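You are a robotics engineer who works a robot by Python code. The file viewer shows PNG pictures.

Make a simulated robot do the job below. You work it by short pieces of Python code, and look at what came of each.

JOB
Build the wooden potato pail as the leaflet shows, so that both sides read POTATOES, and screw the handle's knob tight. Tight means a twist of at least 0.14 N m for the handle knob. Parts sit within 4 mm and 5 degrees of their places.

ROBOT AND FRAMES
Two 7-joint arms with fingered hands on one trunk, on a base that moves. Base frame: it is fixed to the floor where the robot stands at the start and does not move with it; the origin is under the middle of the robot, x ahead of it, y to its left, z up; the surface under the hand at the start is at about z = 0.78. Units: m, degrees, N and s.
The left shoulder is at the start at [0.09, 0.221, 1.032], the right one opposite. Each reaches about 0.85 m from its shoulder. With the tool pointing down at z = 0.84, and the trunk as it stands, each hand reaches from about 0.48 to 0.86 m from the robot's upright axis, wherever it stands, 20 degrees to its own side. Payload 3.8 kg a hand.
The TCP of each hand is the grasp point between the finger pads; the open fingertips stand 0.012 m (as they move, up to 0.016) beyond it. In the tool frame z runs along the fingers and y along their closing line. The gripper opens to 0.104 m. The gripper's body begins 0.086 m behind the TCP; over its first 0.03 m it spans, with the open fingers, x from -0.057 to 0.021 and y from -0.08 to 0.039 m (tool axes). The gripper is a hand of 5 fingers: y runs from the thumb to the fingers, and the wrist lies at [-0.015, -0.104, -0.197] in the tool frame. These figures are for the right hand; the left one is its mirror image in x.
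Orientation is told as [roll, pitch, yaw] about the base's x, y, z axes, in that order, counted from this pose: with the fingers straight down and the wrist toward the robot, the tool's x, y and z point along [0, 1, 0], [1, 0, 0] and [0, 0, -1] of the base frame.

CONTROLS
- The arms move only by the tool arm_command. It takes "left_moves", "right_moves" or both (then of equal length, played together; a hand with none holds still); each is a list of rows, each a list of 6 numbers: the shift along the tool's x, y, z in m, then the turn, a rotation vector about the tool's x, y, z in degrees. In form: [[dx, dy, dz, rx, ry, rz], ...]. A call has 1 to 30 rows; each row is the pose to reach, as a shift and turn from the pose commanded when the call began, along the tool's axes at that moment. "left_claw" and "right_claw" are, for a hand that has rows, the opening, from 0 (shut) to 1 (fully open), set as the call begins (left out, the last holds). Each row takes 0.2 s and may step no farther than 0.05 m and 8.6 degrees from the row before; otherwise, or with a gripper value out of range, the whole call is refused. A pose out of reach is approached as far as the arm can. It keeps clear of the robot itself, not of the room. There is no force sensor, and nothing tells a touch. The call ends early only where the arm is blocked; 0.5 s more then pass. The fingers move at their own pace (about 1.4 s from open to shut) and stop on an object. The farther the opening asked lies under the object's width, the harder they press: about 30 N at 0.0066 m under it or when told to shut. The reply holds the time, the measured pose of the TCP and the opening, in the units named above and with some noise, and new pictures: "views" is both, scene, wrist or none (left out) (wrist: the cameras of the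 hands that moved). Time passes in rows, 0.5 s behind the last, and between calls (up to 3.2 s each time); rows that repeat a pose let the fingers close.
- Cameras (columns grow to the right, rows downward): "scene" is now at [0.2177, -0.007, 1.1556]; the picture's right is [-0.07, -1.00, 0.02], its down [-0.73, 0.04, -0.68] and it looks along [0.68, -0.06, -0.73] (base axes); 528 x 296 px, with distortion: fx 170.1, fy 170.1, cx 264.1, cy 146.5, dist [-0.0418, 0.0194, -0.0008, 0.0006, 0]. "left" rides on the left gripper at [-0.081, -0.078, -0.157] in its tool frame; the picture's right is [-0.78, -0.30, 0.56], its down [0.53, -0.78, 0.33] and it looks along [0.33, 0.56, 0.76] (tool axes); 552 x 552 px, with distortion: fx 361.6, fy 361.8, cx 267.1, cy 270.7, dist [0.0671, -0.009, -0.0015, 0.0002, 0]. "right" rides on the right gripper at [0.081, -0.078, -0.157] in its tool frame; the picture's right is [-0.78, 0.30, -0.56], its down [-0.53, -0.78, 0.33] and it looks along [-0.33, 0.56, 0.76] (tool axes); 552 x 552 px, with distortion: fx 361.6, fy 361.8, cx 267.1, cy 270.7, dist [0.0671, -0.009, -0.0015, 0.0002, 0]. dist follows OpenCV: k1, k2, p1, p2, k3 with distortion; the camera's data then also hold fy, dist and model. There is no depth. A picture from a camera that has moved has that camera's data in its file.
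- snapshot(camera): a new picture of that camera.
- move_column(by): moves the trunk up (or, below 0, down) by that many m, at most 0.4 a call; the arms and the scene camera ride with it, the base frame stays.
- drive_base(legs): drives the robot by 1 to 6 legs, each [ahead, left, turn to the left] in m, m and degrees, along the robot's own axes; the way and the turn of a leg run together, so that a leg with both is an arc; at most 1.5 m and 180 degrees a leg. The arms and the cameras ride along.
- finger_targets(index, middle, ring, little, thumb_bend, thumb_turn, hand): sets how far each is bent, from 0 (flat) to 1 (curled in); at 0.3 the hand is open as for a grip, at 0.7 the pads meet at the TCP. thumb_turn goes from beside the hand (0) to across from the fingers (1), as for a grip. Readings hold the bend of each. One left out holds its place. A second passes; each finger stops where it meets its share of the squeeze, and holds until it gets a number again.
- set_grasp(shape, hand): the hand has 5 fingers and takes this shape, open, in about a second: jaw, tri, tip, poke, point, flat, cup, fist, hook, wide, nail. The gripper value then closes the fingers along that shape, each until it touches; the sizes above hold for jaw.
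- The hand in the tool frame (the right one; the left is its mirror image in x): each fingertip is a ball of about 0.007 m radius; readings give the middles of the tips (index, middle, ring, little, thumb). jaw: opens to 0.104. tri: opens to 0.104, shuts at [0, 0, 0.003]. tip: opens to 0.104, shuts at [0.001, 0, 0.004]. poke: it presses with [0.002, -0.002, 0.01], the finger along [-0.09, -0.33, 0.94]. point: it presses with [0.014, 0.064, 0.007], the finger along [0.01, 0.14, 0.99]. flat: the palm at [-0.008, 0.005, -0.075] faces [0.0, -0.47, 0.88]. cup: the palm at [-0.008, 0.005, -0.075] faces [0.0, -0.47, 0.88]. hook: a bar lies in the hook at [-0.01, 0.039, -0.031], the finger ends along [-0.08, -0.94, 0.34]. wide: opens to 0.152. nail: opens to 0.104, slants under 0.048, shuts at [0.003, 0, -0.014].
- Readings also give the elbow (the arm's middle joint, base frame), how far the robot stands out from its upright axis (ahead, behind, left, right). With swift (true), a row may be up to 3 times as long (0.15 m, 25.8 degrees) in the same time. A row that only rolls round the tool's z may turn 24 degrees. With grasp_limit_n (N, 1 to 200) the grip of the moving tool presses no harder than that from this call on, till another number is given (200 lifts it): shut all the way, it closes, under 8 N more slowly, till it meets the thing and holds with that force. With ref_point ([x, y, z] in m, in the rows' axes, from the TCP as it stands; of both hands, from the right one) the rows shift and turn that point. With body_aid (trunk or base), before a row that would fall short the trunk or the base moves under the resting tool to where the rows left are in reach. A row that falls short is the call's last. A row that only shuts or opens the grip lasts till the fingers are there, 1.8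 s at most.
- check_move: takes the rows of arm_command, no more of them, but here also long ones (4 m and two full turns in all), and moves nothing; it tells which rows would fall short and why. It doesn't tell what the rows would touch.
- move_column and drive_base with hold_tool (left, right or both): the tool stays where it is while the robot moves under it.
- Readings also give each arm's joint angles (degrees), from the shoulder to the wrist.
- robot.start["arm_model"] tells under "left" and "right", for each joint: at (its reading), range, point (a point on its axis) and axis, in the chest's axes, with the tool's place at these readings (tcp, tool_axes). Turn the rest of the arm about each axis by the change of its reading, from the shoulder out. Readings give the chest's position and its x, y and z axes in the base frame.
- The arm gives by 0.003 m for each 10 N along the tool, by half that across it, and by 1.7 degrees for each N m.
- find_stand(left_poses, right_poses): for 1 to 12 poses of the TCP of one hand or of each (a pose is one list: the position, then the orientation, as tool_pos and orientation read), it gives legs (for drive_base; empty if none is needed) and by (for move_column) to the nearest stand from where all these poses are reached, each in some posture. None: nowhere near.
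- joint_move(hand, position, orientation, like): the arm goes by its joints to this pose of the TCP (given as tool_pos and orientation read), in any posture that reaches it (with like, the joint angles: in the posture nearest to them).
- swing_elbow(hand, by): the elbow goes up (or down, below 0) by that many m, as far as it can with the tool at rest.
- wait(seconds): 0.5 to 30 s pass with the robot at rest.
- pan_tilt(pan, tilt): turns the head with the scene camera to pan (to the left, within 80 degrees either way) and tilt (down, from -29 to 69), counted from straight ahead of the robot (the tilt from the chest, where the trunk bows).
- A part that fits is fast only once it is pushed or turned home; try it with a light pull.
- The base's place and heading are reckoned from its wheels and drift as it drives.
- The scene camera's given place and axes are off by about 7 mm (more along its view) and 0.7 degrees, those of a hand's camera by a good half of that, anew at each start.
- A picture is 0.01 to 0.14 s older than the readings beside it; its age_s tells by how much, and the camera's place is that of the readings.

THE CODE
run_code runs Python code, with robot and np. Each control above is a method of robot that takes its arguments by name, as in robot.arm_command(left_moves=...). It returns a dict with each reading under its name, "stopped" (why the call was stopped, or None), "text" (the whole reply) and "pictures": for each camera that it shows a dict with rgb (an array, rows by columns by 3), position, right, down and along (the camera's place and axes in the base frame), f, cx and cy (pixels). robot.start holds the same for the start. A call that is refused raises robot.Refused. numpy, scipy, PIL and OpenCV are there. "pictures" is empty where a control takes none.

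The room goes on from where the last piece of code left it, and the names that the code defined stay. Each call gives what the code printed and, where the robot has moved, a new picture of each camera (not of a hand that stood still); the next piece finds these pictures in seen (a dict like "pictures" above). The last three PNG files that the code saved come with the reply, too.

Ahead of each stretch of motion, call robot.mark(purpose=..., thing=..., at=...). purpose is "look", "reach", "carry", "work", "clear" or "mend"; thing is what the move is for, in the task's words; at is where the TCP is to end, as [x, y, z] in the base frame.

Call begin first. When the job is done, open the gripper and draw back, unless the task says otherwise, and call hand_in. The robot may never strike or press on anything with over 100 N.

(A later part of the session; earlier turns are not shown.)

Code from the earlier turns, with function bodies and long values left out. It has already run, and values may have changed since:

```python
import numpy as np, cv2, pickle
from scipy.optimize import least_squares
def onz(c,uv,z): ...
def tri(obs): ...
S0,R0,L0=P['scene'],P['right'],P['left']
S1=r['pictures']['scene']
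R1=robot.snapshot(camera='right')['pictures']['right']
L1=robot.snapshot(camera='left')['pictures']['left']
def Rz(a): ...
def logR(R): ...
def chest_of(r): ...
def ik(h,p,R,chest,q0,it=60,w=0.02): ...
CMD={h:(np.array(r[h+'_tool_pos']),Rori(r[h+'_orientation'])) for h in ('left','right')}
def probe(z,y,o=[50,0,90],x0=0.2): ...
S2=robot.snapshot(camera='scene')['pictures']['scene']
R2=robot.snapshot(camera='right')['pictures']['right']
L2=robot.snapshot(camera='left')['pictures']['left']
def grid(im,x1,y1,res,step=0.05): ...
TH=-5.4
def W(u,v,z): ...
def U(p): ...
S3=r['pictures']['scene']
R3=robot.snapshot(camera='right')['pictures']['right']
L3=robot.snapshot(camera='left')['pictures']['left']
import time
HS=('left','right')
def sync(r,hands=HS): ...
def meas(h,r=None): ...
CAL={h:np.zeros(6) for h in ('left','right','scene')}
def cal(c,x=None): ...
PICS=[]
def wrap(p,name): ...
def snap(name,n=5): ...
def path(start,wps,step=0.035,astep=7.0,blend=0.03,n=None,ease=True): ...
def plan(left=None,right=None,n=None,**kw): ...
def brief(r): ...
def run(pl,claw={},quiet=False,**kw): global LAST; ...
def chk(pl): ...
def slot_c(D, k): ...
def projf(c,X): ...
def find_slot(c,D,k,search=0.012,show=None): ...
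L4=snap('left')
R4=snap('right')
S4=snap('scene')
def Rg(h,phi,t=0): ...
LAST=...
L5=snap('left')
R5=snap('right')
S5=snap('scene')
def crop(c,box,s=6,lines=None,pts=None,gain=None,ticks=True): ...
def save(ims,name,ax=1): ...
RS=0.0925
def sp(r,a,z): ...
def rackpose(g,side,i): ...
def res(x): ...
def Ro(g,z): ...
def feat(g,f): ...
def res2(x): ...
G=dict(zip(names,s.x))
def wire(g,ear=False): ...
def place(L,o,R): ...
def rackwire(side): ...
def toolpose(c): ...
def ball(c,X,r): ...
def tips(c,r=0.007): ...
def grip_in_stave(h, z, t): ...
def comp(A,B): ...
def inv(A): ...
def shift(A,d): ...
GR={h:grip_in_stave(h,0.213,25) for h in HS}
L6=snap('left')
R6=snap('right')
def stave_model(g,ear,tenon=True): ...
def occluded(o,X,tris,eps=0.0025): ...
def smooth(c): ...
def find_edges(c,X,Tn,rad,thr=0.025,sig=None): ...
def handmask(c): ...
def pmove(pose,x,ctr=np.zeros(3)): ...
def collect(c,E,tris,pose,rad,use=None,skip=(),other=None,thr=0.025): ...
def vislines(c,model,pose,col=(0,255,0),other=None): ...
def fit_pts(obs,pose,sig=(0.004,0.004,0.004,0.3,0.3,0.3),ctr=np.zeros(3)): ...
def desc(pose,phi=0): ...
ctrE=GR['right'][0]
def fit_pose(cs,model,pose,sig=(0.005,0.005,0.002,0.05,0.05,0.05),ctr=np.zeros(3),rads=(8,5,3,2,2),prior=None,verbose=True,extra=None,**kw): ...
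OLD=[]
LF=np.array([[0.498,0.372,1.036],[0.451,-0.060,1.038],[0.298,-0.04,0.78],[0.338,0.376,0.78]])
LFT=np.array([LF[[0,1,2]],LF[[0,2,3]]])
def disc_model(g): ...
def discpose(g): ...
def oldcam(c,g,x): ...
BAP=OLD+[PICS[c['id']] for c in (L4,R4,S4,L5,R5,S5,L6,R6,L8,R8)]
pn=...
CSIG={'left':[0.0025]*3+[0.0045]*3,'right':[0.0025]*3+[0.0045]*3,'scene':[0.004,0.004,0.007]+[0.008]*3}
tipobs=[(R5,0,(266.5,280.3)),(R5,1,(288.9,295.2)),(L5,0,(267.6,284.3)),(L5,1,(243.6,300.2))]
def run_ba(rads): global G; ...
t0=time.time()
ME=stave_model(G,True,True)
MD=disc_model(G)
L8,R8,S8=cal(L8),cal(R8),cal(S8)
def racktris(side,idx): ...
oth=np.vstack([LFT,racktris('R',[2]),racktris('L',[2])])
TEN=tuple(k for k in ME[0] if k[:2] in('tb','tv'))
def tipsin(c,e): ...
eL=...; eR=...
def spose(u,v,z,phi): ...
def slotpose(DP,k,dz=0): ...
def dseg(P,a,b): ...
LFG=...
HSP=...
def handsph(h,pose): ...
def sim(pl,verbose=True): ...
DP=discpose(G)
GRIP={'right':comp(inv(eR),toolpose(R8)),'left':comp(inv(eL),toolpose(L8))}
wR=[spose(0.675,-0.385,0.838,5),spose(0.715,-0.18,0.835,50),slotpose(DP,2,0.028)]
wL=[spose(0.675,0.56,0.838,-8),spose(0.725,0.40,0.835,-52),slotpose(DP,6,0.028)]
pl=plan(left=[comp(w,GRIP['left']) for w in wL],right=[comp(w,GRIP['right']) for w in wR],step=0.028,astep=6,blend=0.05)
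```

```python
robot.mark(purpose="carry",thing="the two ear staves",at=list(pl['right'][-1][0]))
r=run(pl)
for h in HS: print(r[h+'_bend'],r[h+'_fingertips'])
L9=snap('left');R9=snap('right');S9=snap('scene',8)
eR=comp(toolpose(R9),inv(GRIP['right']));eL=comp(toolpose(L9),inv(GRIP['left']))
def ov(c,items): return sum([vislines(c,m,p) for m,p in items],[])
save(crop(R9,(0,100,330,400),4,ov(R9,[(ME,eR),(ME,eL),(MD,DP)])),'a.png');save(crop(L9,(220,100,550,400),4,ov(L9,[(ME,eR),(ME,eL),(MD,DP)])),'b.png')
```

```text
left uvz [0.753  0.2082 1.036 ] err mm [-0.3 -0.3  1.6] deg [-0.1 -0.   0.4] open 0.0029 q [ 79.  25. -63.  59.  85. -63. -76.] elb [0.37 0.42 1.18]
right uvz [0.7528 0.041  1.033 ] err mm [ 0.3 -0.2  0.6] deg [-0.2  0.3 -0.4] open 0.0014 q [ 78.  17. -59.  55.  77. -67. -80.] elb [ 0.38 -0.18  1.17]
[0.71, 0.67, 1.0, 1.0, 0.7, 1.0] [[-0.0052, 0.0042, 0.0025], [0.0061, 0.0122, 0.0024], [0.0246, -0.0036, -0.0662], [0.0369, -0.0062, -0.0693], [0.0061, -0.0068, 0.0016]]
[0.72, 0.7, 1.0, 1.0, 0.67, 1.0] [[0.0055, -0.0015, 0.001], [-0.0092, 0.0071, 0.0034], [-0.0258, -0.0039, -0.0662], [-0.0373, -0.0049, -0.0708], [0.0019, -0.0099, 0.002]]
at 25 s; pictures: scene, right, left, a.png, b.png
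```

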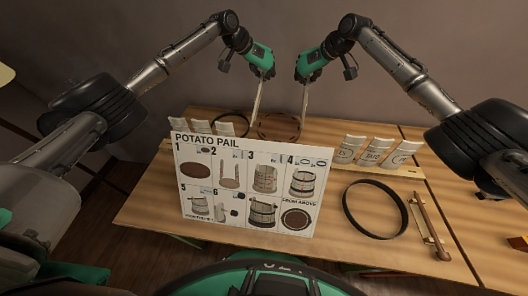

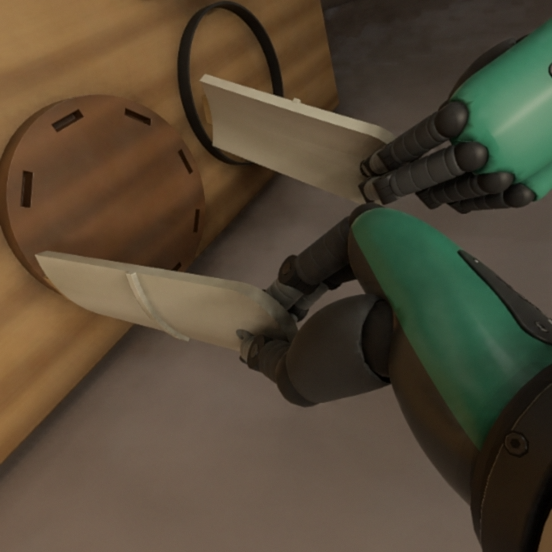

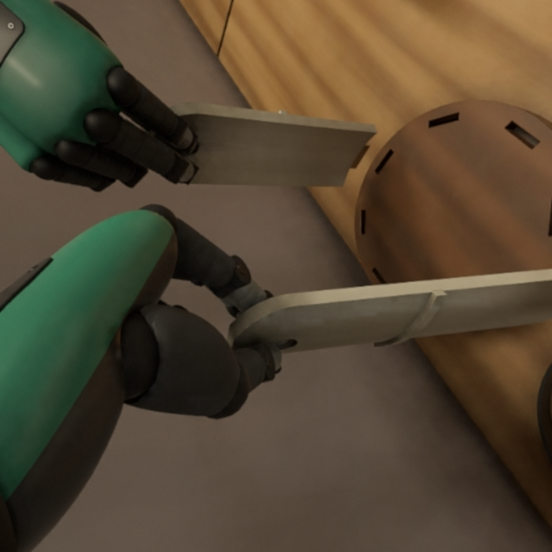

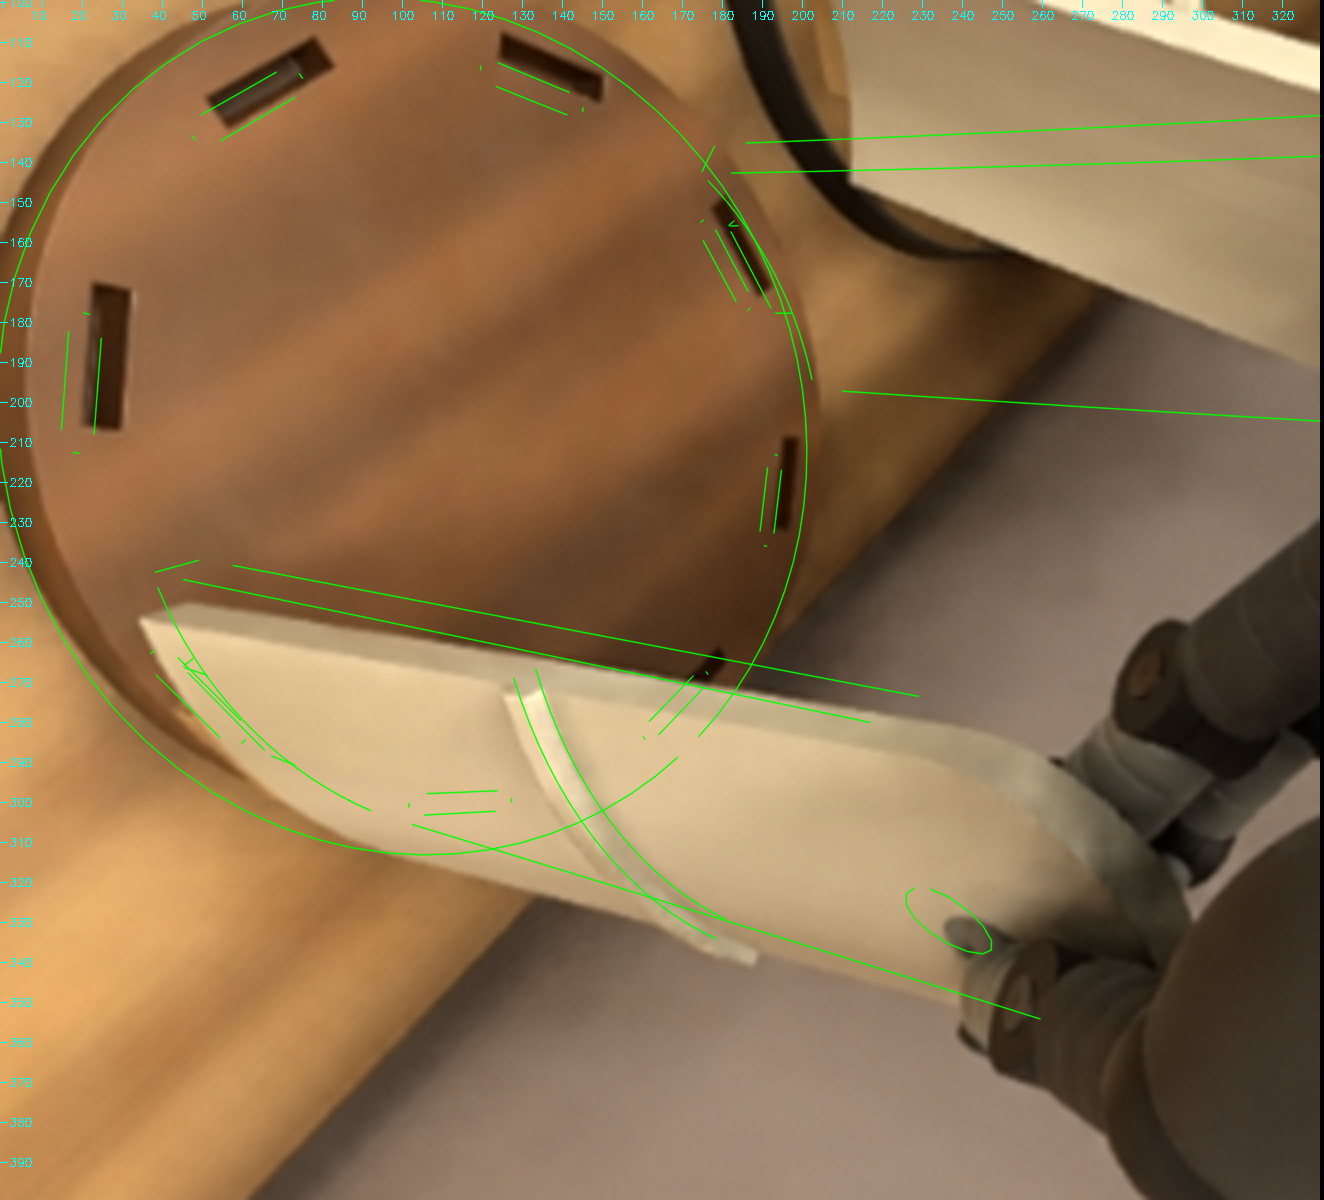

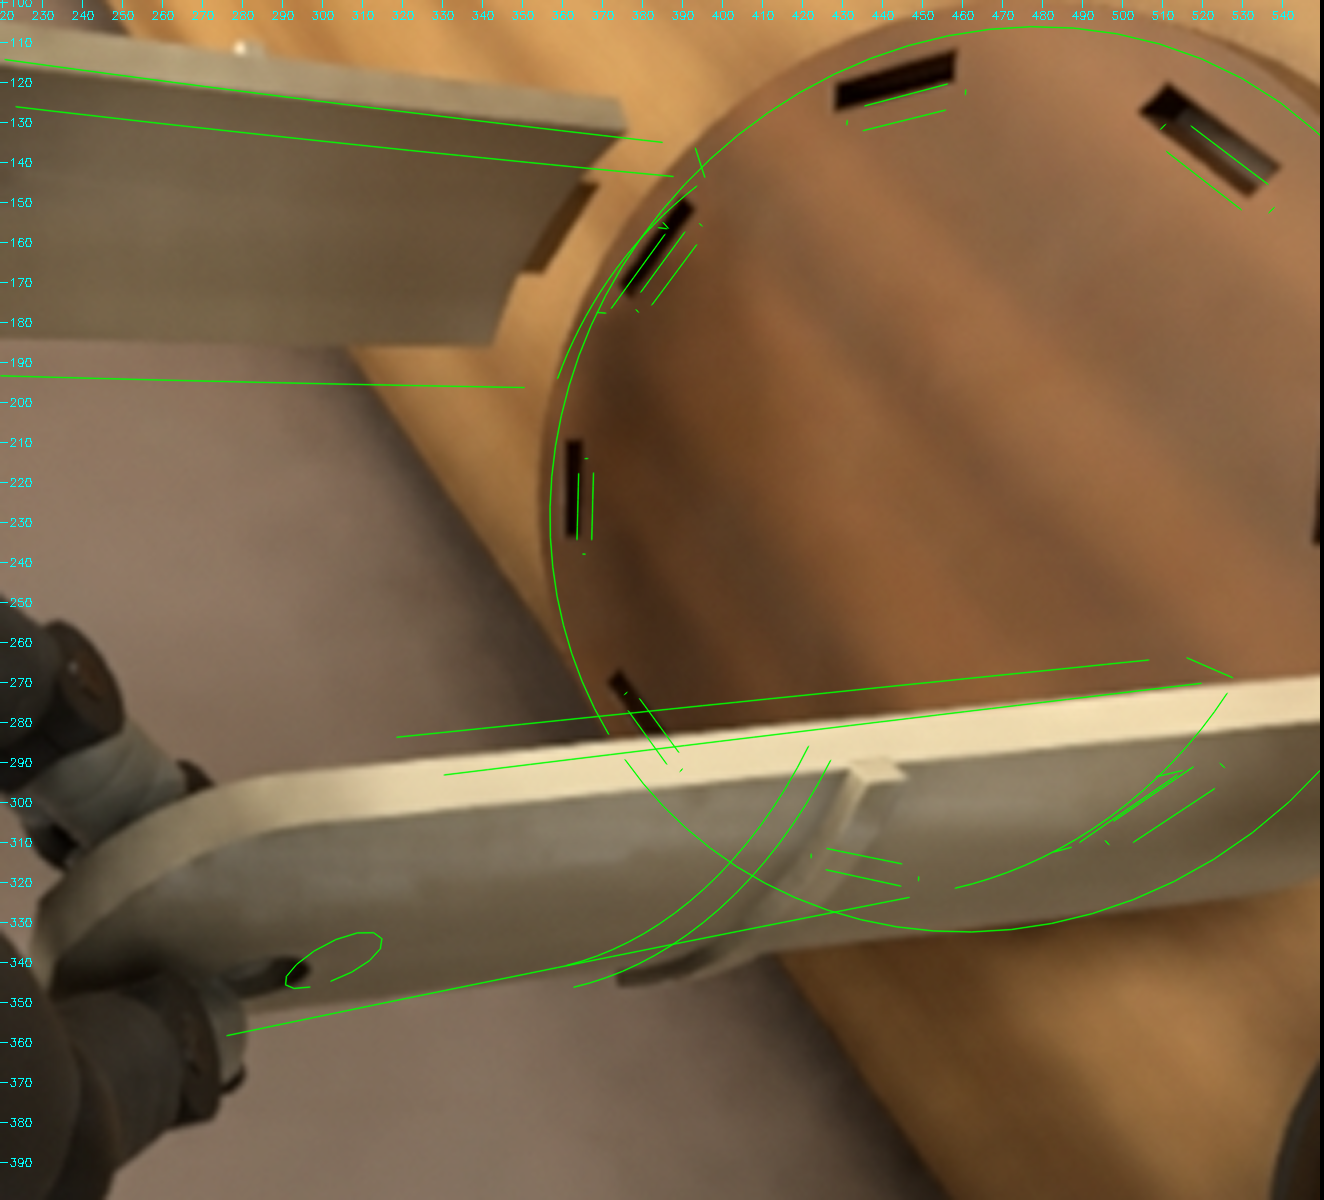

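```python
bi=lambda s:sp(G['Ro']-G['T'],s*G['al'],0)
eR=fit_pts([(R9,feat(G,'ri+'),(135,271)),(R9,feat(G,'ro-'),(188,340)),(R9,feat(G,'bo+'),(34,253.5)),(R9,bi(1),(46,249.5)),(L9,bi(1),(376,132)),(L9,feat(G,'bo+'),(373.5,123.5)),(L9,bi(-1),(342,185.5))],eR,ctr=ctrE)
eL=fit_pts([(R9,feat(G,'bo-'),(205,74)),(R9,bi(-1),(200,80)),(R9,bi(1),(212,144)),(L9,feat(G,'ri-'),(431,289)),(L9,feat(G,'ro+'),(373,346))],eL,ctr=ctrE)
def wtris(m,p): return m[1]@p[1].T+p[0]
for it in range(2):
    eR=fit_pose([R9,L9,S9],ME,eR,ctr=ctrE,sig=(0.005,0.005,0.005,0.2,0.2,0.2),rads=(6,4,3,2),other=np.vstack([LFT,wtris(ME,eL)]),skip=TEN+('ho','hi'))
    eL=fit_pose([R9,L9,S9],ME,eL,ctr=ctrE,sig=(0.005,0.005,0.005,0.2,0.2,0.2),rads=(6,4,3,2),other=np.vstack([LFT,wtris(ME,eR)]),skip=TEN+('ho','hi'))
oth=np.vstack([LFT,wtris(ME,eL),wtris(ME,eR)])
for c in (L9,R9): 
    d=fit_pose([c],MD,DP,sig=(0.01,0.01,0.01,0.0005,0.0005,0.03),rads=(10,8,5,3,2,2),other=oth);print(desc(d))
DP2=fit_pose([L9,R9],MD,d,prior=DP,sig=(0.01,0.01,0.01,0.0005,0.0005,0.03),rads=(5,3,2,2),other=oth);print(desc(DP2))
print(desc(eR,90),(tipsin(R9,eR)*1e3).round(1).tolist());print(desc(eL,-90),(tipsin(L9,eL)*1e3).round(1).tolist())
it=[(ME,eR),(ME,eL),(MD,DP2)]
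save(crop(R9,(0,50,420,370),3,ov(R9,it)),'a.png');save(crop(L9,(130,70,552,370),3,ov(L9,it)),'b.png');save(crop(S9,(220,35,360,150),8,ov(S9,it)),'c.png')
```

```text
pts res [ 0.  -1.6  3.4  3.9 -2.5  0.5 -1.5  0.1  2.3  0.5  1.7  0.7  0.4  2.7] [-3.2  7.7 18.4] [-1.4  2.1  2.3]
 pts res [ 0.3 -0.8 -0.9 -0.2  0.2  1.2  0.4  0.2  0.   0.3] [12.2  6.2  8.3] [-13.8  13.1  -6.1]
 fit dx mm [ 0.  -4.9  2.1] deg [ 1.33 -0.17  0.63] sd [0.3 0.3 0.4] [0.13 0.11 0.26] [(125, 0.36), (88, 0.17), (110, 0.58)]
 fit dx mm [-10.2  -2.1   6. ] deg [-0.25 -4.07  1.49] sd [0.3 0.3 0.4] [0.13 0.13 0.38] [(99, 0.21), (72, 0.37), (111, 0.38)]
 fit dx mm [ 0.1 -0.   0.1] deg [0.01 0.03 0.08] sd [0.3 0.3 0.4] [0.13 0.11 0.26] [(120, 0.32), (86, 0.15), (110, 0.57)]
 fit dx mm [-0.2 -0.1 -0. ] deg [ 0.03 -0.04  0.27] sd [0.3 0.3 0.4] [0.13 0.13 0.33] [(98, 0.17), (71, 0.42), (112, 0.41)]
 fit dx mm [-3.1 -4.2  4.3] deg [-0.   0.  -0.2] sd [0.3 0.6 0.8] [0.03 0.03 0.23] [(115, 0.19)]
uvz [0.7489 0.1215 0.7997] rot(n,t,z) [-0.   0.  -0.6]
 fit dx mm [-1.7  6.8  2. ] deg [-0.    0.    0.04] sd [0.2 0.3 0.6] [0.03 0.03 0.19] [(137, 0.21)]
uvz [0.7504 0.1325 0.7973] rot(n,t,z) [-0.   0.  -0.3]
 fit dx mm [-1.8  6.7  2.2] deg [-0.    0.    0.04] sd [0.2 0.3 0.5] [0.03 0.03 0.18] [(51, 0.95), (137, 0.22)]
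uvz [0.7502 0.1324 0.7975] rot(n,t,z) [-0.   0.  -0.3]
uvz [0.7487 0.0257 0.8452] rot(n,t,z) [0.3 2.  2.2] [[7.7, 0.1, 184.9], [18.1, -12.9, 188.9], [-0.1, -4.0, 187.4]]
uvz [0.7082 0.2464 0.8519] rot(n,t,z) [-14.4   8.4  -5.1] [[13.0, -3.1, 188.0], [20.1, 5.6, 196.2], [1.1, 3.7, 196.0]]
at 25 s; pictures: a.png, b.png, c.png
```

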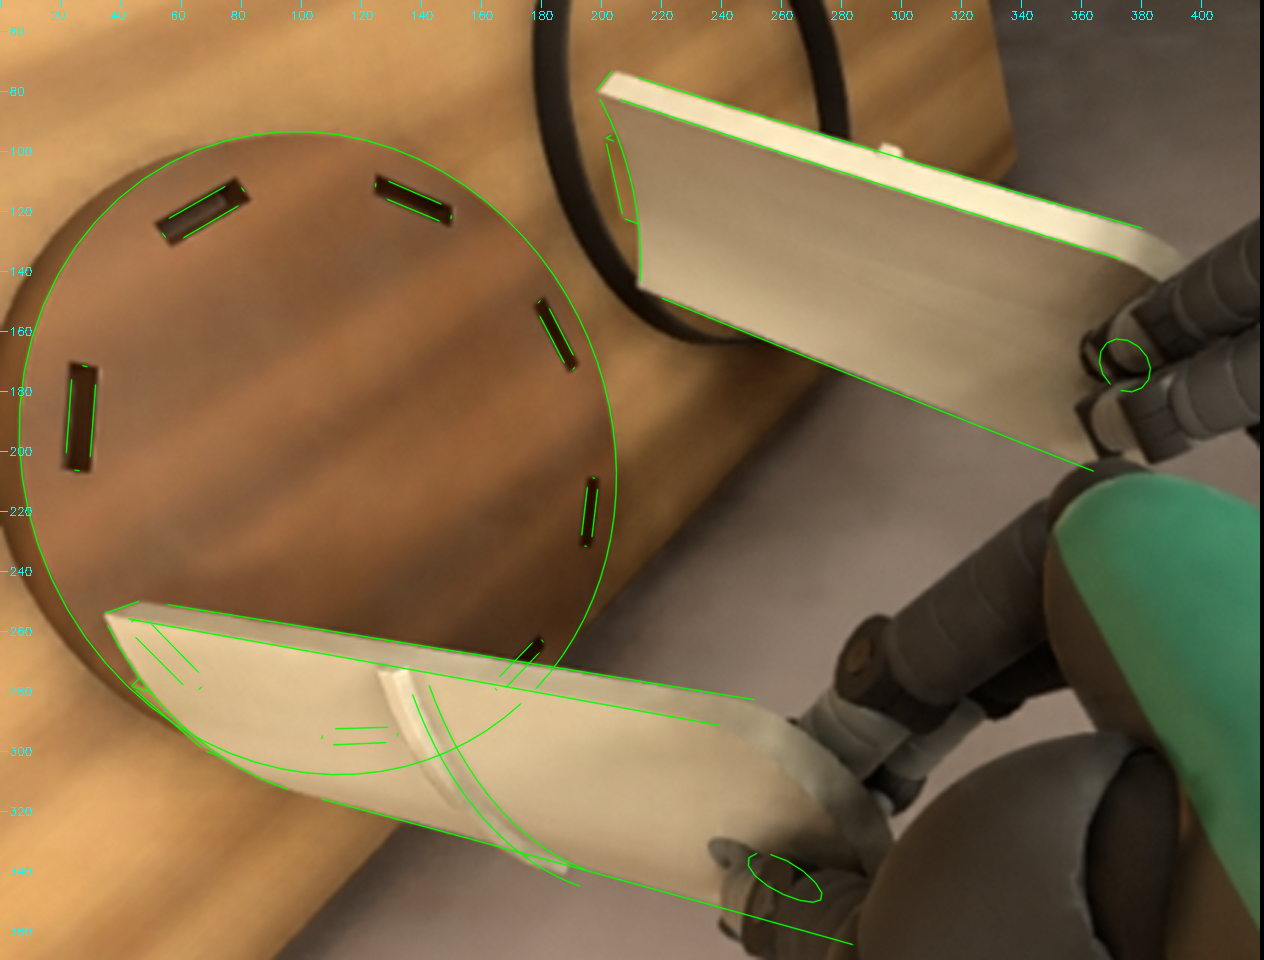

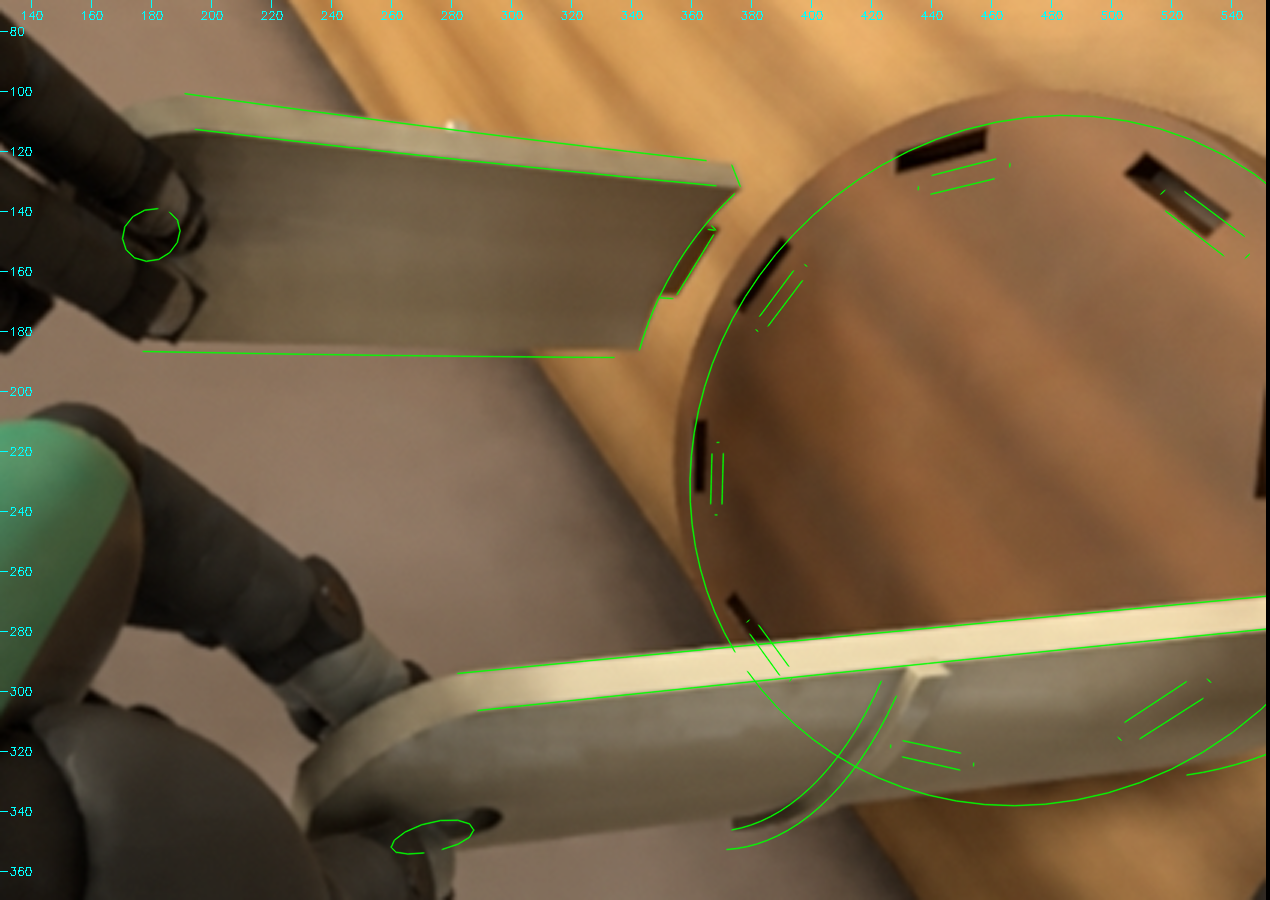

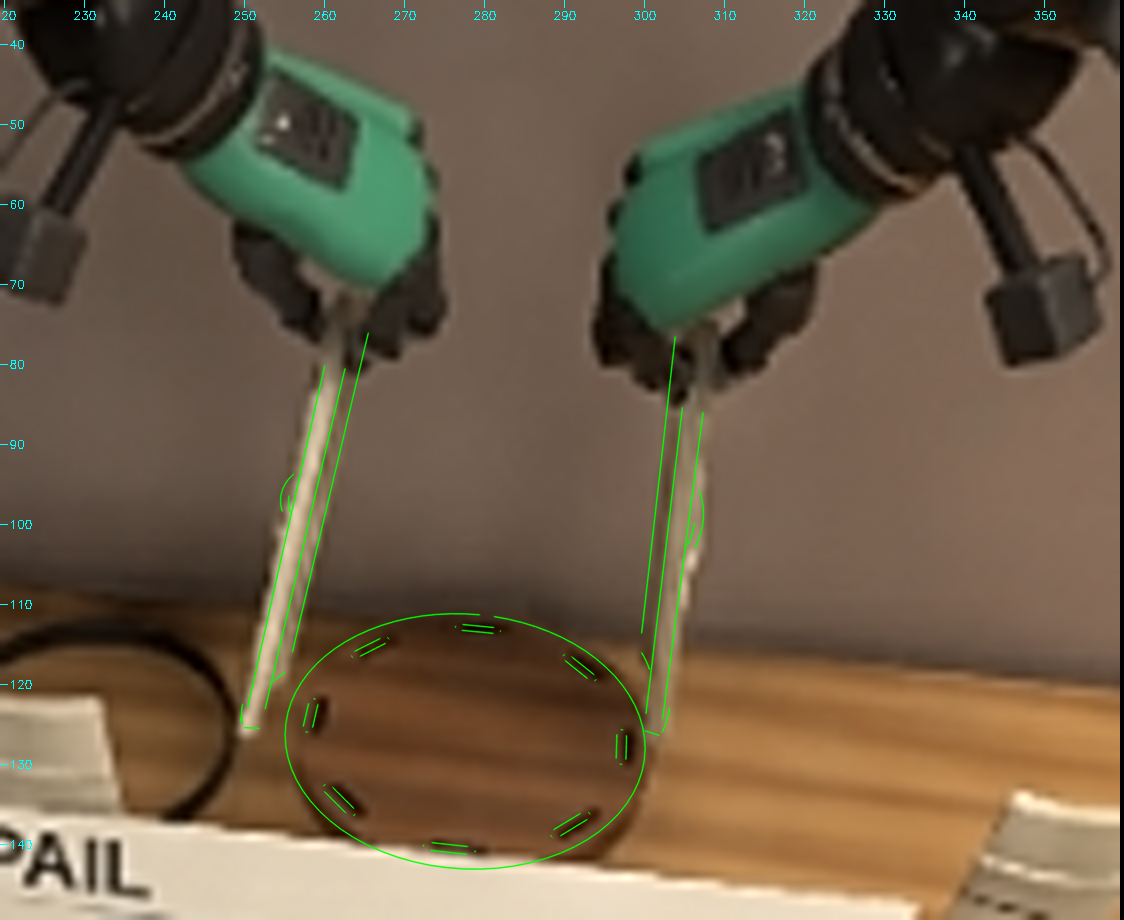

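```python
for c in (S4,S5,S8,S9): print(c['raw']['position'],c['raw']['along'],c['read']['chest position'])
import warnings; warnings.filterwarnings('ignore')
def flat(E):
    off={};i=0
    for k in E: off[k]=i;i+=len(E[k])
    return off
def MODELS(g): return {'S':stave_model(g,False,True),'E':stave_model(g,True,True),'D':disc_model(g)}
FREE={}   # name -> pose (free objects)
VIEWS=[]  # (picture, [(model, posekey, skip)])
def getpose(k,g,fr):
    if k=='D':return discpose(g)
    if isinstance(k,tuple) and k[0] in 'LR':return rackpose(g,*k)
    if isinstance(k,tuple) and k[0]=='slot':
        o,R=getpose(k[1],g,fr);Rk=R@Rz(45*k[2]);return o+Rk@np.array([-g['RS'],0,0]),Rk
    return fr[k]
def rackitems(c,ears=True): return [('E' if i==3 else 'S',(s,i),TEN) for s in 'LR' for i in range(4 if ears else 3)]
for c in BAP:
    it=rackitems(c,c.get('id') not in (L8['id'],R8['id']))
    if c.get('id')==R6['id']: it=[a for a in it if a[1]!=('R',3)]
    VIEWS.append((c,it+[('D','D',())]))
FREE['eR9']=eR;FREE['eL9']=eL
for c in (L9,R9,S9): VIEWS.append((PICS[c['id']],[('D','D',()),('E','eR9',('ho','hi')),('E','eL9',('ho','hi'))]+(rackitems(c,False) if c['name']=='scene' else [])))
PTS=[]  # (picture, posekey, model point fn, uv)
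for c in (L9,R9):
    d=fit_pose([c],MD,DP,sig=(0.01,0.01,0.01,0.0005,0.0005,0.03),rads=(10,8,5,3,2,2),other=oth,verbose=False)
    for k in ((0,1,2,3) if c is L9 else (0,7,6,5,4)): PTS.append((PICS[c['id']],('slot','D',k),np.zeros(3),projf(c,slotpose(d,k)[0])))
for c,i,uv in tipobs: pass
pn.update(tw=(0.002,),tl=(0.002,),tt=(0.0005,))
def run_ba2(rads,views=None,usepts=True,wold=0.5,keys=None,show=True):
    global G
    views=views or VIEWS
    for rad in rads:
        M=MODELS(G);offs={m:flat(M[m][0]) for m in M};data=[]
        for c,items in views:
            cc=oldcam(c,G,CAL[c['name']]);cc['sm']=smooth(c);cc['mask']=handmask(cal(c));sc=c['name']=='scene'
            wt={k:wtris(M[m],getpose(k,G,FREE)) for m,k,_ in items if m!='D'}
            for m,k,skip in items:
                po=getpose(k,G,FREE);d=po[0]-cc['position']
                if d@cc['along']/np.linalg.norm(d)<0.45: continue
                oth=np.vstack([LFT]+[wt[j] for j in wt if j!=k and np.linalg.norm(getpose(j,G,FREE)[0]-po[0])<0.2])
                X,q,n,w,ids=collect(cc,M[m][0],M[m][1],po,max(1.5,rad*0.7) if sc else min(rad,2.5) if m=='D' else rad,other=oth,skip=tuple(skip)+(('ho','hi','ro','ri','b+','b-','t+','t-')+TEN if sc else ()),use=['rim'] if sc and m=='D' else None)
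                if len(X)>8:data.append((c,k,m,q,n,w*(wold if (c.get('old') or sc or 'id' not in c) else 1),np.array([offs[m][a]+b for a,b in ids])))
        ks=keys or list(pn);fk_=[k for k in FREE if any(k==d[1] or (isinstance(d[1],tuple) and k==d[1][1]) for d in data)];nk=len(ks)
        sg=np.r_[[pn[k][0] for k in ks],CSIG['left'],CSIG['right'],CSIG['scene'],np.concatenate([[]]+[[0.005]*3+([0.05]*3 if k[0]!='D' else [0.0003,0.0003,0.03]) for k in fk_])]
        x0=np.r_[[G[k] for k in ks],CAL['left'],CAL['right'],CAL['scene'],np.zeros(6*len(fk_))]
        def unpack(y):
            x=x0+y*sg;g=dict(G);g.update(zip(ks,x));fr=dict(FREE)
            for i,k in enumerate(fk_):fr[k]=pmove(FREE[k],x[nk+18+6*i:nk+24+6*i])
            return g,{'left':x[nk:nk+6],'right':x[nk+6:nk+12],'scene':x[nk+12:nk+18]},fr,x
        def f(y,raw=False):
            g,cl,fr,x=unpack(y);Pm={m:np.vstack(list(v[0].values())) for m,v in MODELS(g).items()}
            cams={id(c):oldcam(c,g,cl[c['name']]) for c,_ in views};out=[];pc={}
            for c,k,m,q,n,w,ix in data:
                if k not in pc:pc[k]=getpose(k,g,fr)
                o,R=pc[k];d=((projf(cams[id(c)],Pm[m][ix]@R.T+o)-q)*n).sum(1)
                out.append(d if raw else 0.3*w*np.sign(d)*np.sqrt(np.log1p((d/max(0.5,rad/4))**2)))
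            if raw:return out
            for c,i,uv in tipobs:
                p,R=toolpose(c);out.append((projf(cal(c,cl[c['name']]),p+R@np.array(c['read'][c['name']+'_fingertips'][i]))-uv)/1.2)
            if usepts:
                for c,k,X,uv in PTS:
                    o,R=getpose(k,g,fr);out.append((projf(cal(c,cl[c['name']]),o+R@X)-uv)/0.3)
            out.append([(g['Ro']-g['T']/2-RS)/0.001]);out.append(x[nk:nk+18]/sg[nk:nk+18]);out.append(y[:nk]*0.3);out.append(y[nk+18:]*0.3)
            return np.concatenate(out)
        s=least_squares(f,np.zeros(len(sg)),max_nfev=8);G,cl,fr,x=unpack(s.x);CAL.update(cl);FREE.update(fr)
        rw=f(s.x,True);print(rad,'median px',{nm:round(float(np.median(np.abs(np.concatenate([[0]]+[d for d,t in zip(rw,data) if t[0]['name']==nm])))),3) for nm in CAL})
    sd=np.sqrt(np.diag(np.linalg.inv(s.jac.T@s.jac)))*sg
    if show:
        print({k:round(float(G[k]),4) for k in ks})
        print([(c['name'][0],c.get('id','o'),round(float(np.median(np.abs(np.concatenate([[0]]+[d for d,t in zip(rw,data) if t[0] is c])))),2)) for c,_ in views])
    for i,nm in enumerate(('left','right','scene')):print(nm,(CAL[nm][:3]*1e3).round(1),np.degrees(CAL[nm][3:]).round(2),'sd',(sd[nk+6*i:nk+6*i+3]*1e3).round(1),np.degrees(sd[nk+6*i+3:nk+6*i+6]).round(2))
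t0=time.time();run_ba2([5,4,3]);print(time.time()-t0)
```

```text
[0.1898 0.0977 1.3578] [ 0.625   0.0343 -0.7798] [0.0677, 0.098, 1.2365]
[0.1904 0.0977 1.3574] [ 0.6246  0.0344 -0.7802] [0.0707, 0.098, 1.237]
[0.1904 0.0977 1.3574] [ 0.6246  0.0343 -0.7802] [0.0707, 0.098, 1.237]
[0.1908 0.0977 1.3575] [ 0.6243  0.0343 -0.7804] [0.0711, 0.0981, 1.2371]
5 median px {'left': 0.711, 'right': 0.496, 'scene': 0.292}
4 median px {'left': 0.555, 'right': 0.438, 'scene': 0.275}
3 median px {'left': 0.533, 'right': 0.399, 'scene': 0.256}
{'Ro': 0.0967, 'T': 0.0092, 'al': 21.7133, 'H': 0.148, 'Hr': 0.1168, 'Wr': 0.0034, 'Hh': 0.1883, 'rh': 0.0071, 'k': 0.0483, 'uR': 0.575, 'vR': -0.1311, 'uL': 0.5785, 'vL': 0.3179, 'dv': 0.0899, 'z0': 0.803, 'yR': -0.2934, 'yL': -0.2586, 'sw': 0.0277, 'st': 0.0058, 'RS': 0.0895, 'Rd': 0.1031, 'du': 0.7447, 'dvv': 0.1259, 'dz': 0.8064, 'dyaw': -0.3599, 'ox': 0.0003, 'oy': 0.0001, 'oa': 0.0091, 'tw': 0.0271, 'tl': 0.0123, 'tt': 0.0054}
[('l', 'o', 0.77), ('l', 'o', 0.5), ('l', 'o', 0.35), ('r', 'o', 0.51), ('r', 'o', 0.82), ('r', 'o', 0.36), ('s', 'o', 0.32), ('s', 'o', 0.22), ('s', 'o', 0.22), ('l', 'o', 0.81), ('r', 'o', 0.25), ('s', 'o', 0.26), ('l', 0, 0.33), ('r', 1, 0.21), ('s', 2, 0.27), ('l', 3, 1.19), ('r', 4, 0.26), ('s', 5, 0.27), ('l', 6, 0.7), ('r', 7, 1.25), ('l', 10, 1.26), ('r', 11, 0.71), ('l', 13, 0.27), ('r', 14, 0.29), ('s', 15, 0.26)]
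left [ 1.8 -2.4  1.9] [-0.14 -0.35  0.45] sd [0.5 0.5 0.7] [0.05 0.05 0.07]
right [ 1.3  0.2 -8.9] [ 0.05 -0.45 -0.05] sd [0.6 0.5 0.7] [0.04 0.06 0.06]
scene [-1.8 -1.1 -5.9] [-0.33  0.39 -0.17] sd [2.  2.  1.2] [0.16 0.14 0.09]
81.57893347740173
at 25 s; pictures: none, as the robot has not moved
```

```python
OL={'L0':OLD[0],'L1':OLD[1],'L2':OLD[2],'R0':OLD[3],'R1':OLD[4],'R2':OLD[5],'L3':OLD[9],'R3':OLD[10],'L4':PICS[0],'R4':PICS[1],'L5':PICS[3],'R5':PICS[4],'L6':PICS[6],'R6':PICS[7],'L8':PICS[10],'R8':PICS[11],'L9':PICS[13],'R9':PICS[14]}
PO=[]
RS_=RS;RS=0.0915
for nm,c in OL.items():
    if nm[1] in '568':continue
    c0=cal(c,np.zeros(6));Dd=np.array([0.762,0.052,0.794,-5.6]) if nm[1] in '012' else np.r_[W(0.752,0.1215,0.794),-5.6]
    for k in range(8):
        if nm=='L9' and k not in(0,1,2,3):continue
        if nm=='R9' and k not in(0,7,6,5):continue
        f=find_slot(c0,Dd,k,0.014)
        if f and 0.024<f[3]<0.032: PO.append((nm,'s%d'%k,f[0]))
RS=RS_
print([(a,b) for a,b,c in PO if a[1]=='9'])
for nm in OL:
    v=[U(onz(cal(OL[nm],np.zeros(6)),uv,0.794))[:2]+0.0915*np.array([np.cos(np.radians(45*int(k[1])-0.3)),np.sin(np.radians(45*int(k[1])-0.3))]) for a,k,uv in PO if a==nm]
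    if v:print(nm,len(v),np.mean(v,0),np.std(v,0)*1e3, OL[nm]['raw']['position'],OL[nm]['age_s'])
save([crop(OL['R5'],(160,195,200,235),8),crop(OL['R6'],(190,155,230,195),8),crop(OL['R8'],(170,160,210,200),8),crop(OL['R4'],(290,300,330,340),8)],'a.png')
save([crop(OL['L4'],(210,300,250,340),8),crop(OL['L5'],(335,180,375,220),8),crop(OL['L6'],(305,150,345,190),8),crop(OL['L8'],(326,150,366,190),8)],'b.png')
save([crop(OL['R9'],(320,90,360,130),8),crop(OL['R6'],(50,360,90,400),8),crop(OL['L6'],(445,365,485,405),8)],'c.png')
```

```text
[('L9', 's0'), ('L9', 's1'), ('L9', 's2'), ('L9', 's3'), ('R9', 's0'), ('R9', 's5'), ('R9', 's7')]
L0 8 [0.7568 0.123 ] [1.5554 1.0344] [0.3639 0.0942 1.2547] 0.038
L1 8 [0.751  0.1221] [1.1016 0.4681] [0.3626 0.0959 1.4728] 0.048
L2 8 [0.7507 0.1211] [0.9587 0.4672] [0.3633 0.0956 1.5723] 0.049
R0 6 [0.754  0.1225] [0.371  0.8423] [ 0.3859 -0.0995  1.2247] 0.056
R1 6 [0.7567 0.1222] [0.4407 0.8733] [ 0.3875 -0.0995  1.4439] 0.032
R2 6 [0.7564 0.1211] [0.5221 0.8025] [ 0.3882 -0.0988  1.5449] 0.033
L3 8 [0.748  0.1196] [0.8054 0.4591] [0.4526 0.1571 1.5735] 0.036
R3 5 [0.7548 0.12  ] [0.4787 0.8223] [ 0.458  -0.039   1.5452] 0.054
L4 8 [0.7512 0.1206] [0.9857 0.6083] [0.4513 0.1562 1.435 ] 0.039
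R4 5 [0.7544 0.1206] [0.4551 0.8438] [ 0.456  -0.0389  1.4068] 0.024
L9 4 [0.7485 0.1201] [1.3946 0.5803] [0.6269 0.2156 1.1407] 0.039
R9 3 [0.7552 0.1358] [0.8117 0.4471] [ 0.6042 -0.0877  1.1403] 0.056
at 25 s; pictures: a.png, b.png, c.png
```

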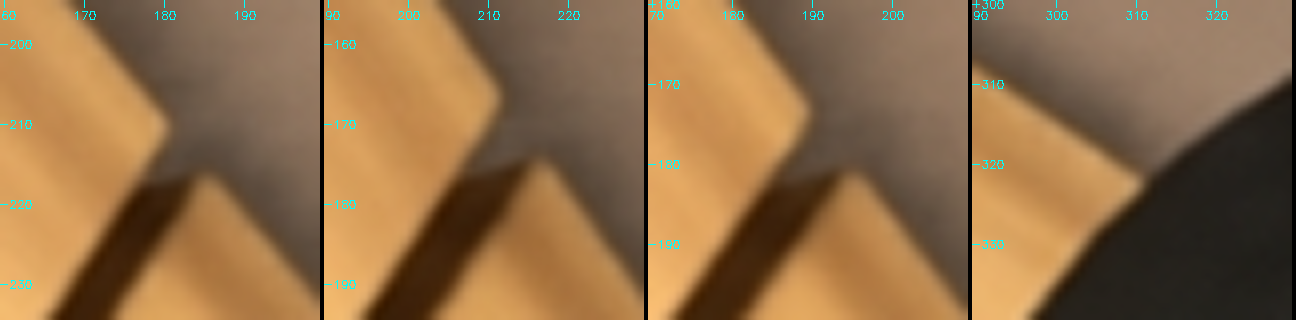

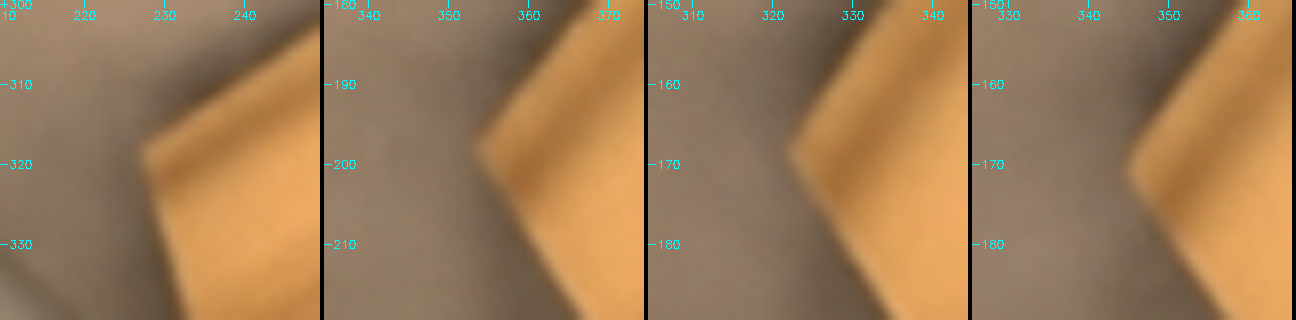

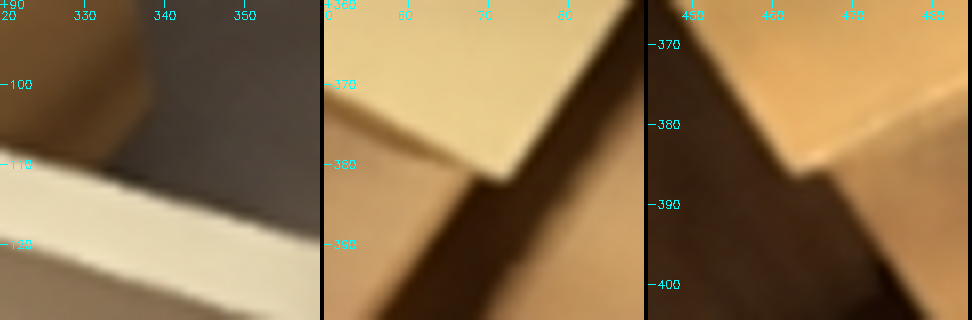

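```python
PO2=PO+[('R5','A',(180.8,210)),('R6','A',(211.7,166.5)),('R8','A',(190,173.3)),('R5','B',(185.3,215.6)),('R6','B',(216.2,173.7)),('R8','B',(195,180.2)),
('L4','C',(226.8,318.3)),('L5','C',(353.2,198.2)),('L6','C',(321.8,168.2)),('L8','C',(344.5,170.7)),('R9','C',(338.8,101.7)),
('R5','rr',(55.2,406.8)),('R6','rr',(72,382.6)),('R4','rr',(287.7,473.7)),('R8','rr',(47,377.3)),('L5','rl',(476,392)),('L6','rl',(462.7,387.3)),('L8','rl',(489.5,377)),
('R5','p1',(86.3,316.5)),('R6','p1',(117.7,257.3)),('R8','p1',(74.3,262.3)),('R5','p2',(83.7,328.3)),('R6','p2',(114.5,273.3)),('R8','p2',(71,277.3)),
('L5','e1',(441.3,298)),('L6','e1',(410,260.7)),('L8','e1',(459.3,257.3)),('L5','e2',(444.7,310.7)),('L6','e2',(413.7,277)),('L8','e2',(463.3,272.3))]
def pba(PO2,per=0.0,fs=0.0,verbose=True):
    fn=sorted({b for a,b,c in PO2 if b[0]!='s'});X0=np.array([tri([(cal(OL[a],np.zeros(6)),uv) for a,b,uv in PO2 if b==k])[0] for k in fn]);nms=list(OL)
    def un(y):
        cl={'left':y[0:6]*CSIG['left'],'right':y[6:12]*CSIG['right']};D=np.array([0.752,0.121,0.794,-0.3,0.0915])+y[12:17]*[0.01,0.01,0.01,1,0.002];od=y[17:20]*[0.005,0.005,0.5];ff=y[20:22]*fs
        X=X0+y[22:22+3*len(fn)].reshape(-1,3)*0.02;pp=y[22+3*len(fn):].reshape(-1,6)*np.array([0.001]*3+[0.002]*3)*per;return cl,D,od,ff,X,pp
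    def f(y,raw=False):
        cl,D,od,ff,X,pp=un(y);cams={}
        for i,nm in enumerate(nms):
            c=OL[nm];cc=oldcam(c,dict(ox=od[0],oy=od[1],oa=od[2]),cl[c['name']]+pp[i]);k=1+ff[int(nm[0]=='R')];cc['f']=c['f']*k;cc['fy']=c['fy']*k;cams[nm]=cc
        e=[]
        for a,b,uv in PO2:
            if b[0]=='s':an=np.radians(45*int(b[1])+D[3]);Xw=W(D[0]-D[4]*np.cos(an),D[1]-D[4]*np.sin(an),D[2])
            else:Xw=X[fn.index(b)]
            e.append(projf(cams[a],Xw)-uv)
        e=np.array(e)
        if raw:return e
        et=[]
        for c,i,uv in tipobs:
            p,R=toolpose(c);et.append((projf(cal(c,cl[c['name']]),p+R@np.array(c['read'][c['name']+'_fingertips'][i]))-uv)/1.2)
        return np.r_[e.ravel()/0.35,np.ravel(et),y[:12],y[12:22+3*len(fn)]*np.r_[[0.3]*8,1,1,[0.1]*(3*len(fn))],y[22+3*len(fn):]]
    s=least_squares(f,np.zeros(22+3*len(fn)+6*len(nms)),max_nfev=15);cl,D,od,ff,X,pp=un(s.x);e=f(s.x,True)
    print('cost',round(s.cost,1),'D',D,'odo',od,'f',ff);print({k:((v[:3]*1e3).round(1).tolist(),np.degrees(v[3:]).round(2).tolist()) for k,v in cl.items()});print({k:U(x).round(4).tolist() for k,x in zip(fn,X)})
    print({nm:np.mean([x for x,o in zip(e,PO2) if o[0]==nm],0).round(1).tolist()+[round(float(np.sqrt(np.mean([x@x for x,o in zip(e,PO2) if o[0]==nm]))),1)] for nm in nms})
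    if per: print({nm:((p[:3]*1e3).round(1).tolist(),np.degrees(p[3:]).round(2).tolist()) for nm,p in zip(nms,pp)})
    return cl
pba(PO2);pba(PO2,fs=0.01);pba(PO2,per=1)
```

```text
cost 226.1 D [ 0.7452  0.1262  0.8067 -0.3893  0.0901] odo [ 0.0005 -0.0006  0.0658] f [ 0. -0.]
{'left': ([2.1, -1.4, 2.4], [-0.05, -0.41, 0.35]), 'right': ([2.8, 0.2, -10.7], [0.02, -0.48, 0.03])}
{'A': [0.8579, -0.4487, 0.7831], 'B': [0.8609, -0.4626, 0.7792], 'C': [0.8671, 0.6355, 0.7804], 'e1': [0.6023, 0.5337, 0.939], 'e2': [0.5934, 0.5369, 0.94], 'p1': [0.589, -0.3371, 0.9581], 'p2': [0.582, -0.3413, 0.9565], 'rl': [0.5588, 0.6424, 0.7772], 'rr': [0.547, -0.4353, 0.8114]}
{'L0': [-0.2, 0.5, 0.7], 'L1': [0.1, -0.4, 0.6], 'L2': [0.2, -0.0, 0.4], 'R0': [0.3, -0.9, 1.0], 'R1': [0.0, 0.7, 0.8], 'R2': [0.0, 0.4, 0.5], 'L3': [-0.4, -0.4, 0.7], 'R3': [0.0, 0.0, 0.3], 'L4': [0.2, 0.3, 0.5], 'R4': [-0.0, -0.3, 0.5], 'L5': [0.1, 0.3, 0.6], 'R5': [-0.7, -0.4, 0.9], 'L6': [-0.3, -0.8, 1.1], 'R6': [0.5, 0.6, 0.9], 'L8': [0.2, 0.6, 1.0], 'R8': [0.0, -0.3, 0.4], 'L9': [0.1, -0.2, 0.7], 'R9': [-0.1, 0.3, 0.8]}
cost 223.8 D [ 0.7451  0.1263  0.8065 -0.3727  0.09  ] odo [ 0.0006 -0.0006  0.0635] f [ 0.0044 -0.0001]
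{'left': ([1.8, -1.3, 1.0], [-0.05, -0.33, 0.35]), 'right': ([2.7, 0.1, -10.5], [0.01, -0.49, 0.01])}
{'A': [0.8579, -0.4486, 0.7829], 'B': [0.8608, -0.4625, 0.779], 'C': [0.8672, 0.6357, 0.7799], 'e1': [0.602, 0.5334, 0.9395], 'e2': [0.5931, 0.5366, 0.9405], 'p1': [0.5891, -0.3371, 0.958], 'p2': [0.5821, -0.3413, 0.9565], 'rl': [0.5586, 0.6422, 0.7775], 'rr': [0.5471, -0.4353, 0.8113]}
{'L0': [-0.3, 0.5, 0.7], 'L1': [0.1, -0.4, 0.6], 'L2': [0.2, -0.0, 0.5], 'R0': [0.3, -0.9, 1.0], 'R1': [0.0, 0.7, 0.8], 'R2': [0.0, 0.4, 0.5], 'L3': [-0.4, -0.4, 0.6], 'R3': [0.1, 0.0, 0.3], 'L4': [0.1, 0.3, 0.5], 'R4': [-0.0, -0.3, 0.5], 'L5': [0.1, 0.4, 0.6], 'R5': [-0.7, -0.4, 0.9], 'L6': [-0.3, -0.9, 1.1], 'R6': [0.5, 0.7, 0.9], 'L8': [0.2, 0.6, 1.0], 'R8': [0.0, -0.3, 0.4], 'L9': [0.1, -0.2, 0.7], 'R9': [-0.1, 0.3, 0.8]}
cost 60.6 D [ 0.7459  0.1259  0.8061 -0.3849  0.09  ] odo [ 0.0005 -0.0006  0.0687] f [-0.  0.]
{'left': ([1.4, -1.8, 3.0], [-0.03, -0.3, 0.39]), 'right': ([0.8, 0.2, -8.4], [0.08, -0.32, -0.02])}
{'A': [0.8604, -0.4502, 0.7798], 'B': [0.8631, -0.464, 0.7762], 'C': [0.8665, 0.6343, 0.7804], 'e1': [0.5979, 0.5284, 0.9504], 'e2': [0.5894, 0.5313, 0.9517], 'p1': [0.5899, -0.3381, 0.9554], 'p2': [0.5828, -0.3421, 0.9541], 'rl': [0.5564, 0.6298, 0.7994], 'rr': [0.5484, -0.4364, 0.809]}
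{'L0': [-0.0, 0.0, 0.4], 'L1': [-0.0, -0.0, 0.4], 'L2': [0.0, -0.0, 0.4], 'R0': [0.0, -0.0, 0.3], 'R1': [0.0, 0.0, 0.3], 'R2': [-0.0, 0.0, 0.2], 'L3': [-0.0, -0.0, 0.4], 'R3': [-0.0, 0.0, 0.3], 'L4': [0.0, 0.0, 0.3], 'R4': [0.0, -0.0, 0.2], 'L5': [0.0, 0.0, 0.2], 'R5': [-0.0, 0.0, 0.1], 'L6': [-0.0, 0.0, 0.2], 'R6': [-0.0, 0.0, 0.1], 'L8': [0.0, -0.0, 0.2], 'R8': [0.0, -0.0, 0.2], 'L9': [-0.0, 0.0, 0.5], 'R9': [0.0, 0.0, 0.4]}
{'L0': ([-0.2, 0.2, -0.0], [-0.06, -0.02, -0.01]), 'L1': ([-0.0, -0.3, 0.1], [0.03, -0.02, -0.0]), 'L2': ([-0.0, -0.0, 0.2], [0.01, -0.02, 0.03]), 'R0': ([0.6, -0.5, -0.4], [0.07, 0.01, 0.08]), 'R1': ([0.0, 0.4, -0.2], [-0.04, -0.03, -0.03]), 'R2': ([-0.1, 0.3, -0.1], [-0.04, -0.04, -0.02]), 'L3': ([-0.3, -0.3, 0.4], [0.05, -0.07, 0.01]), 'R3': ([-0.2, 0.0, -0.1], [-0.02, -0.04, 0.01]), 'L4': ([0.0, 0.0, 0.1], [-0.07, -0.0, -0.07]), 'R4': ([0.0, -0.1, -0.3], [0.04, -0.03, -0.03]), 'L5': ([-0.0, 0.5, 0.2], [-0.03, 0.08, 0.05]), 'R5': ([-0.5, -0.4, -0.2], [-0.03, -0.05, -0.01]), 'L6': ([0.3, -0.8, 0.8], [-0.03, -0.04, -0.03]), 'R6': ([0.4, 0.5, 0.4], [-0.03, -0.02, 0.03]), 'L8': ([0.6, 0.4, -1.1], [0.06, 0.07, 0.02]), 'R8': ([-0.2, 0.1, -0.3], [0.05, 0.04, -0.01]), 'L9': ([-0.2, 0.7, -0.3], [0.01, -0.05, 0.08]), 'R9': ([-0.7, 0.5, -0.2], [-0.03, 0.07, -0.02])}
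at 25 s; pictures: none, as the robot has not moved
```

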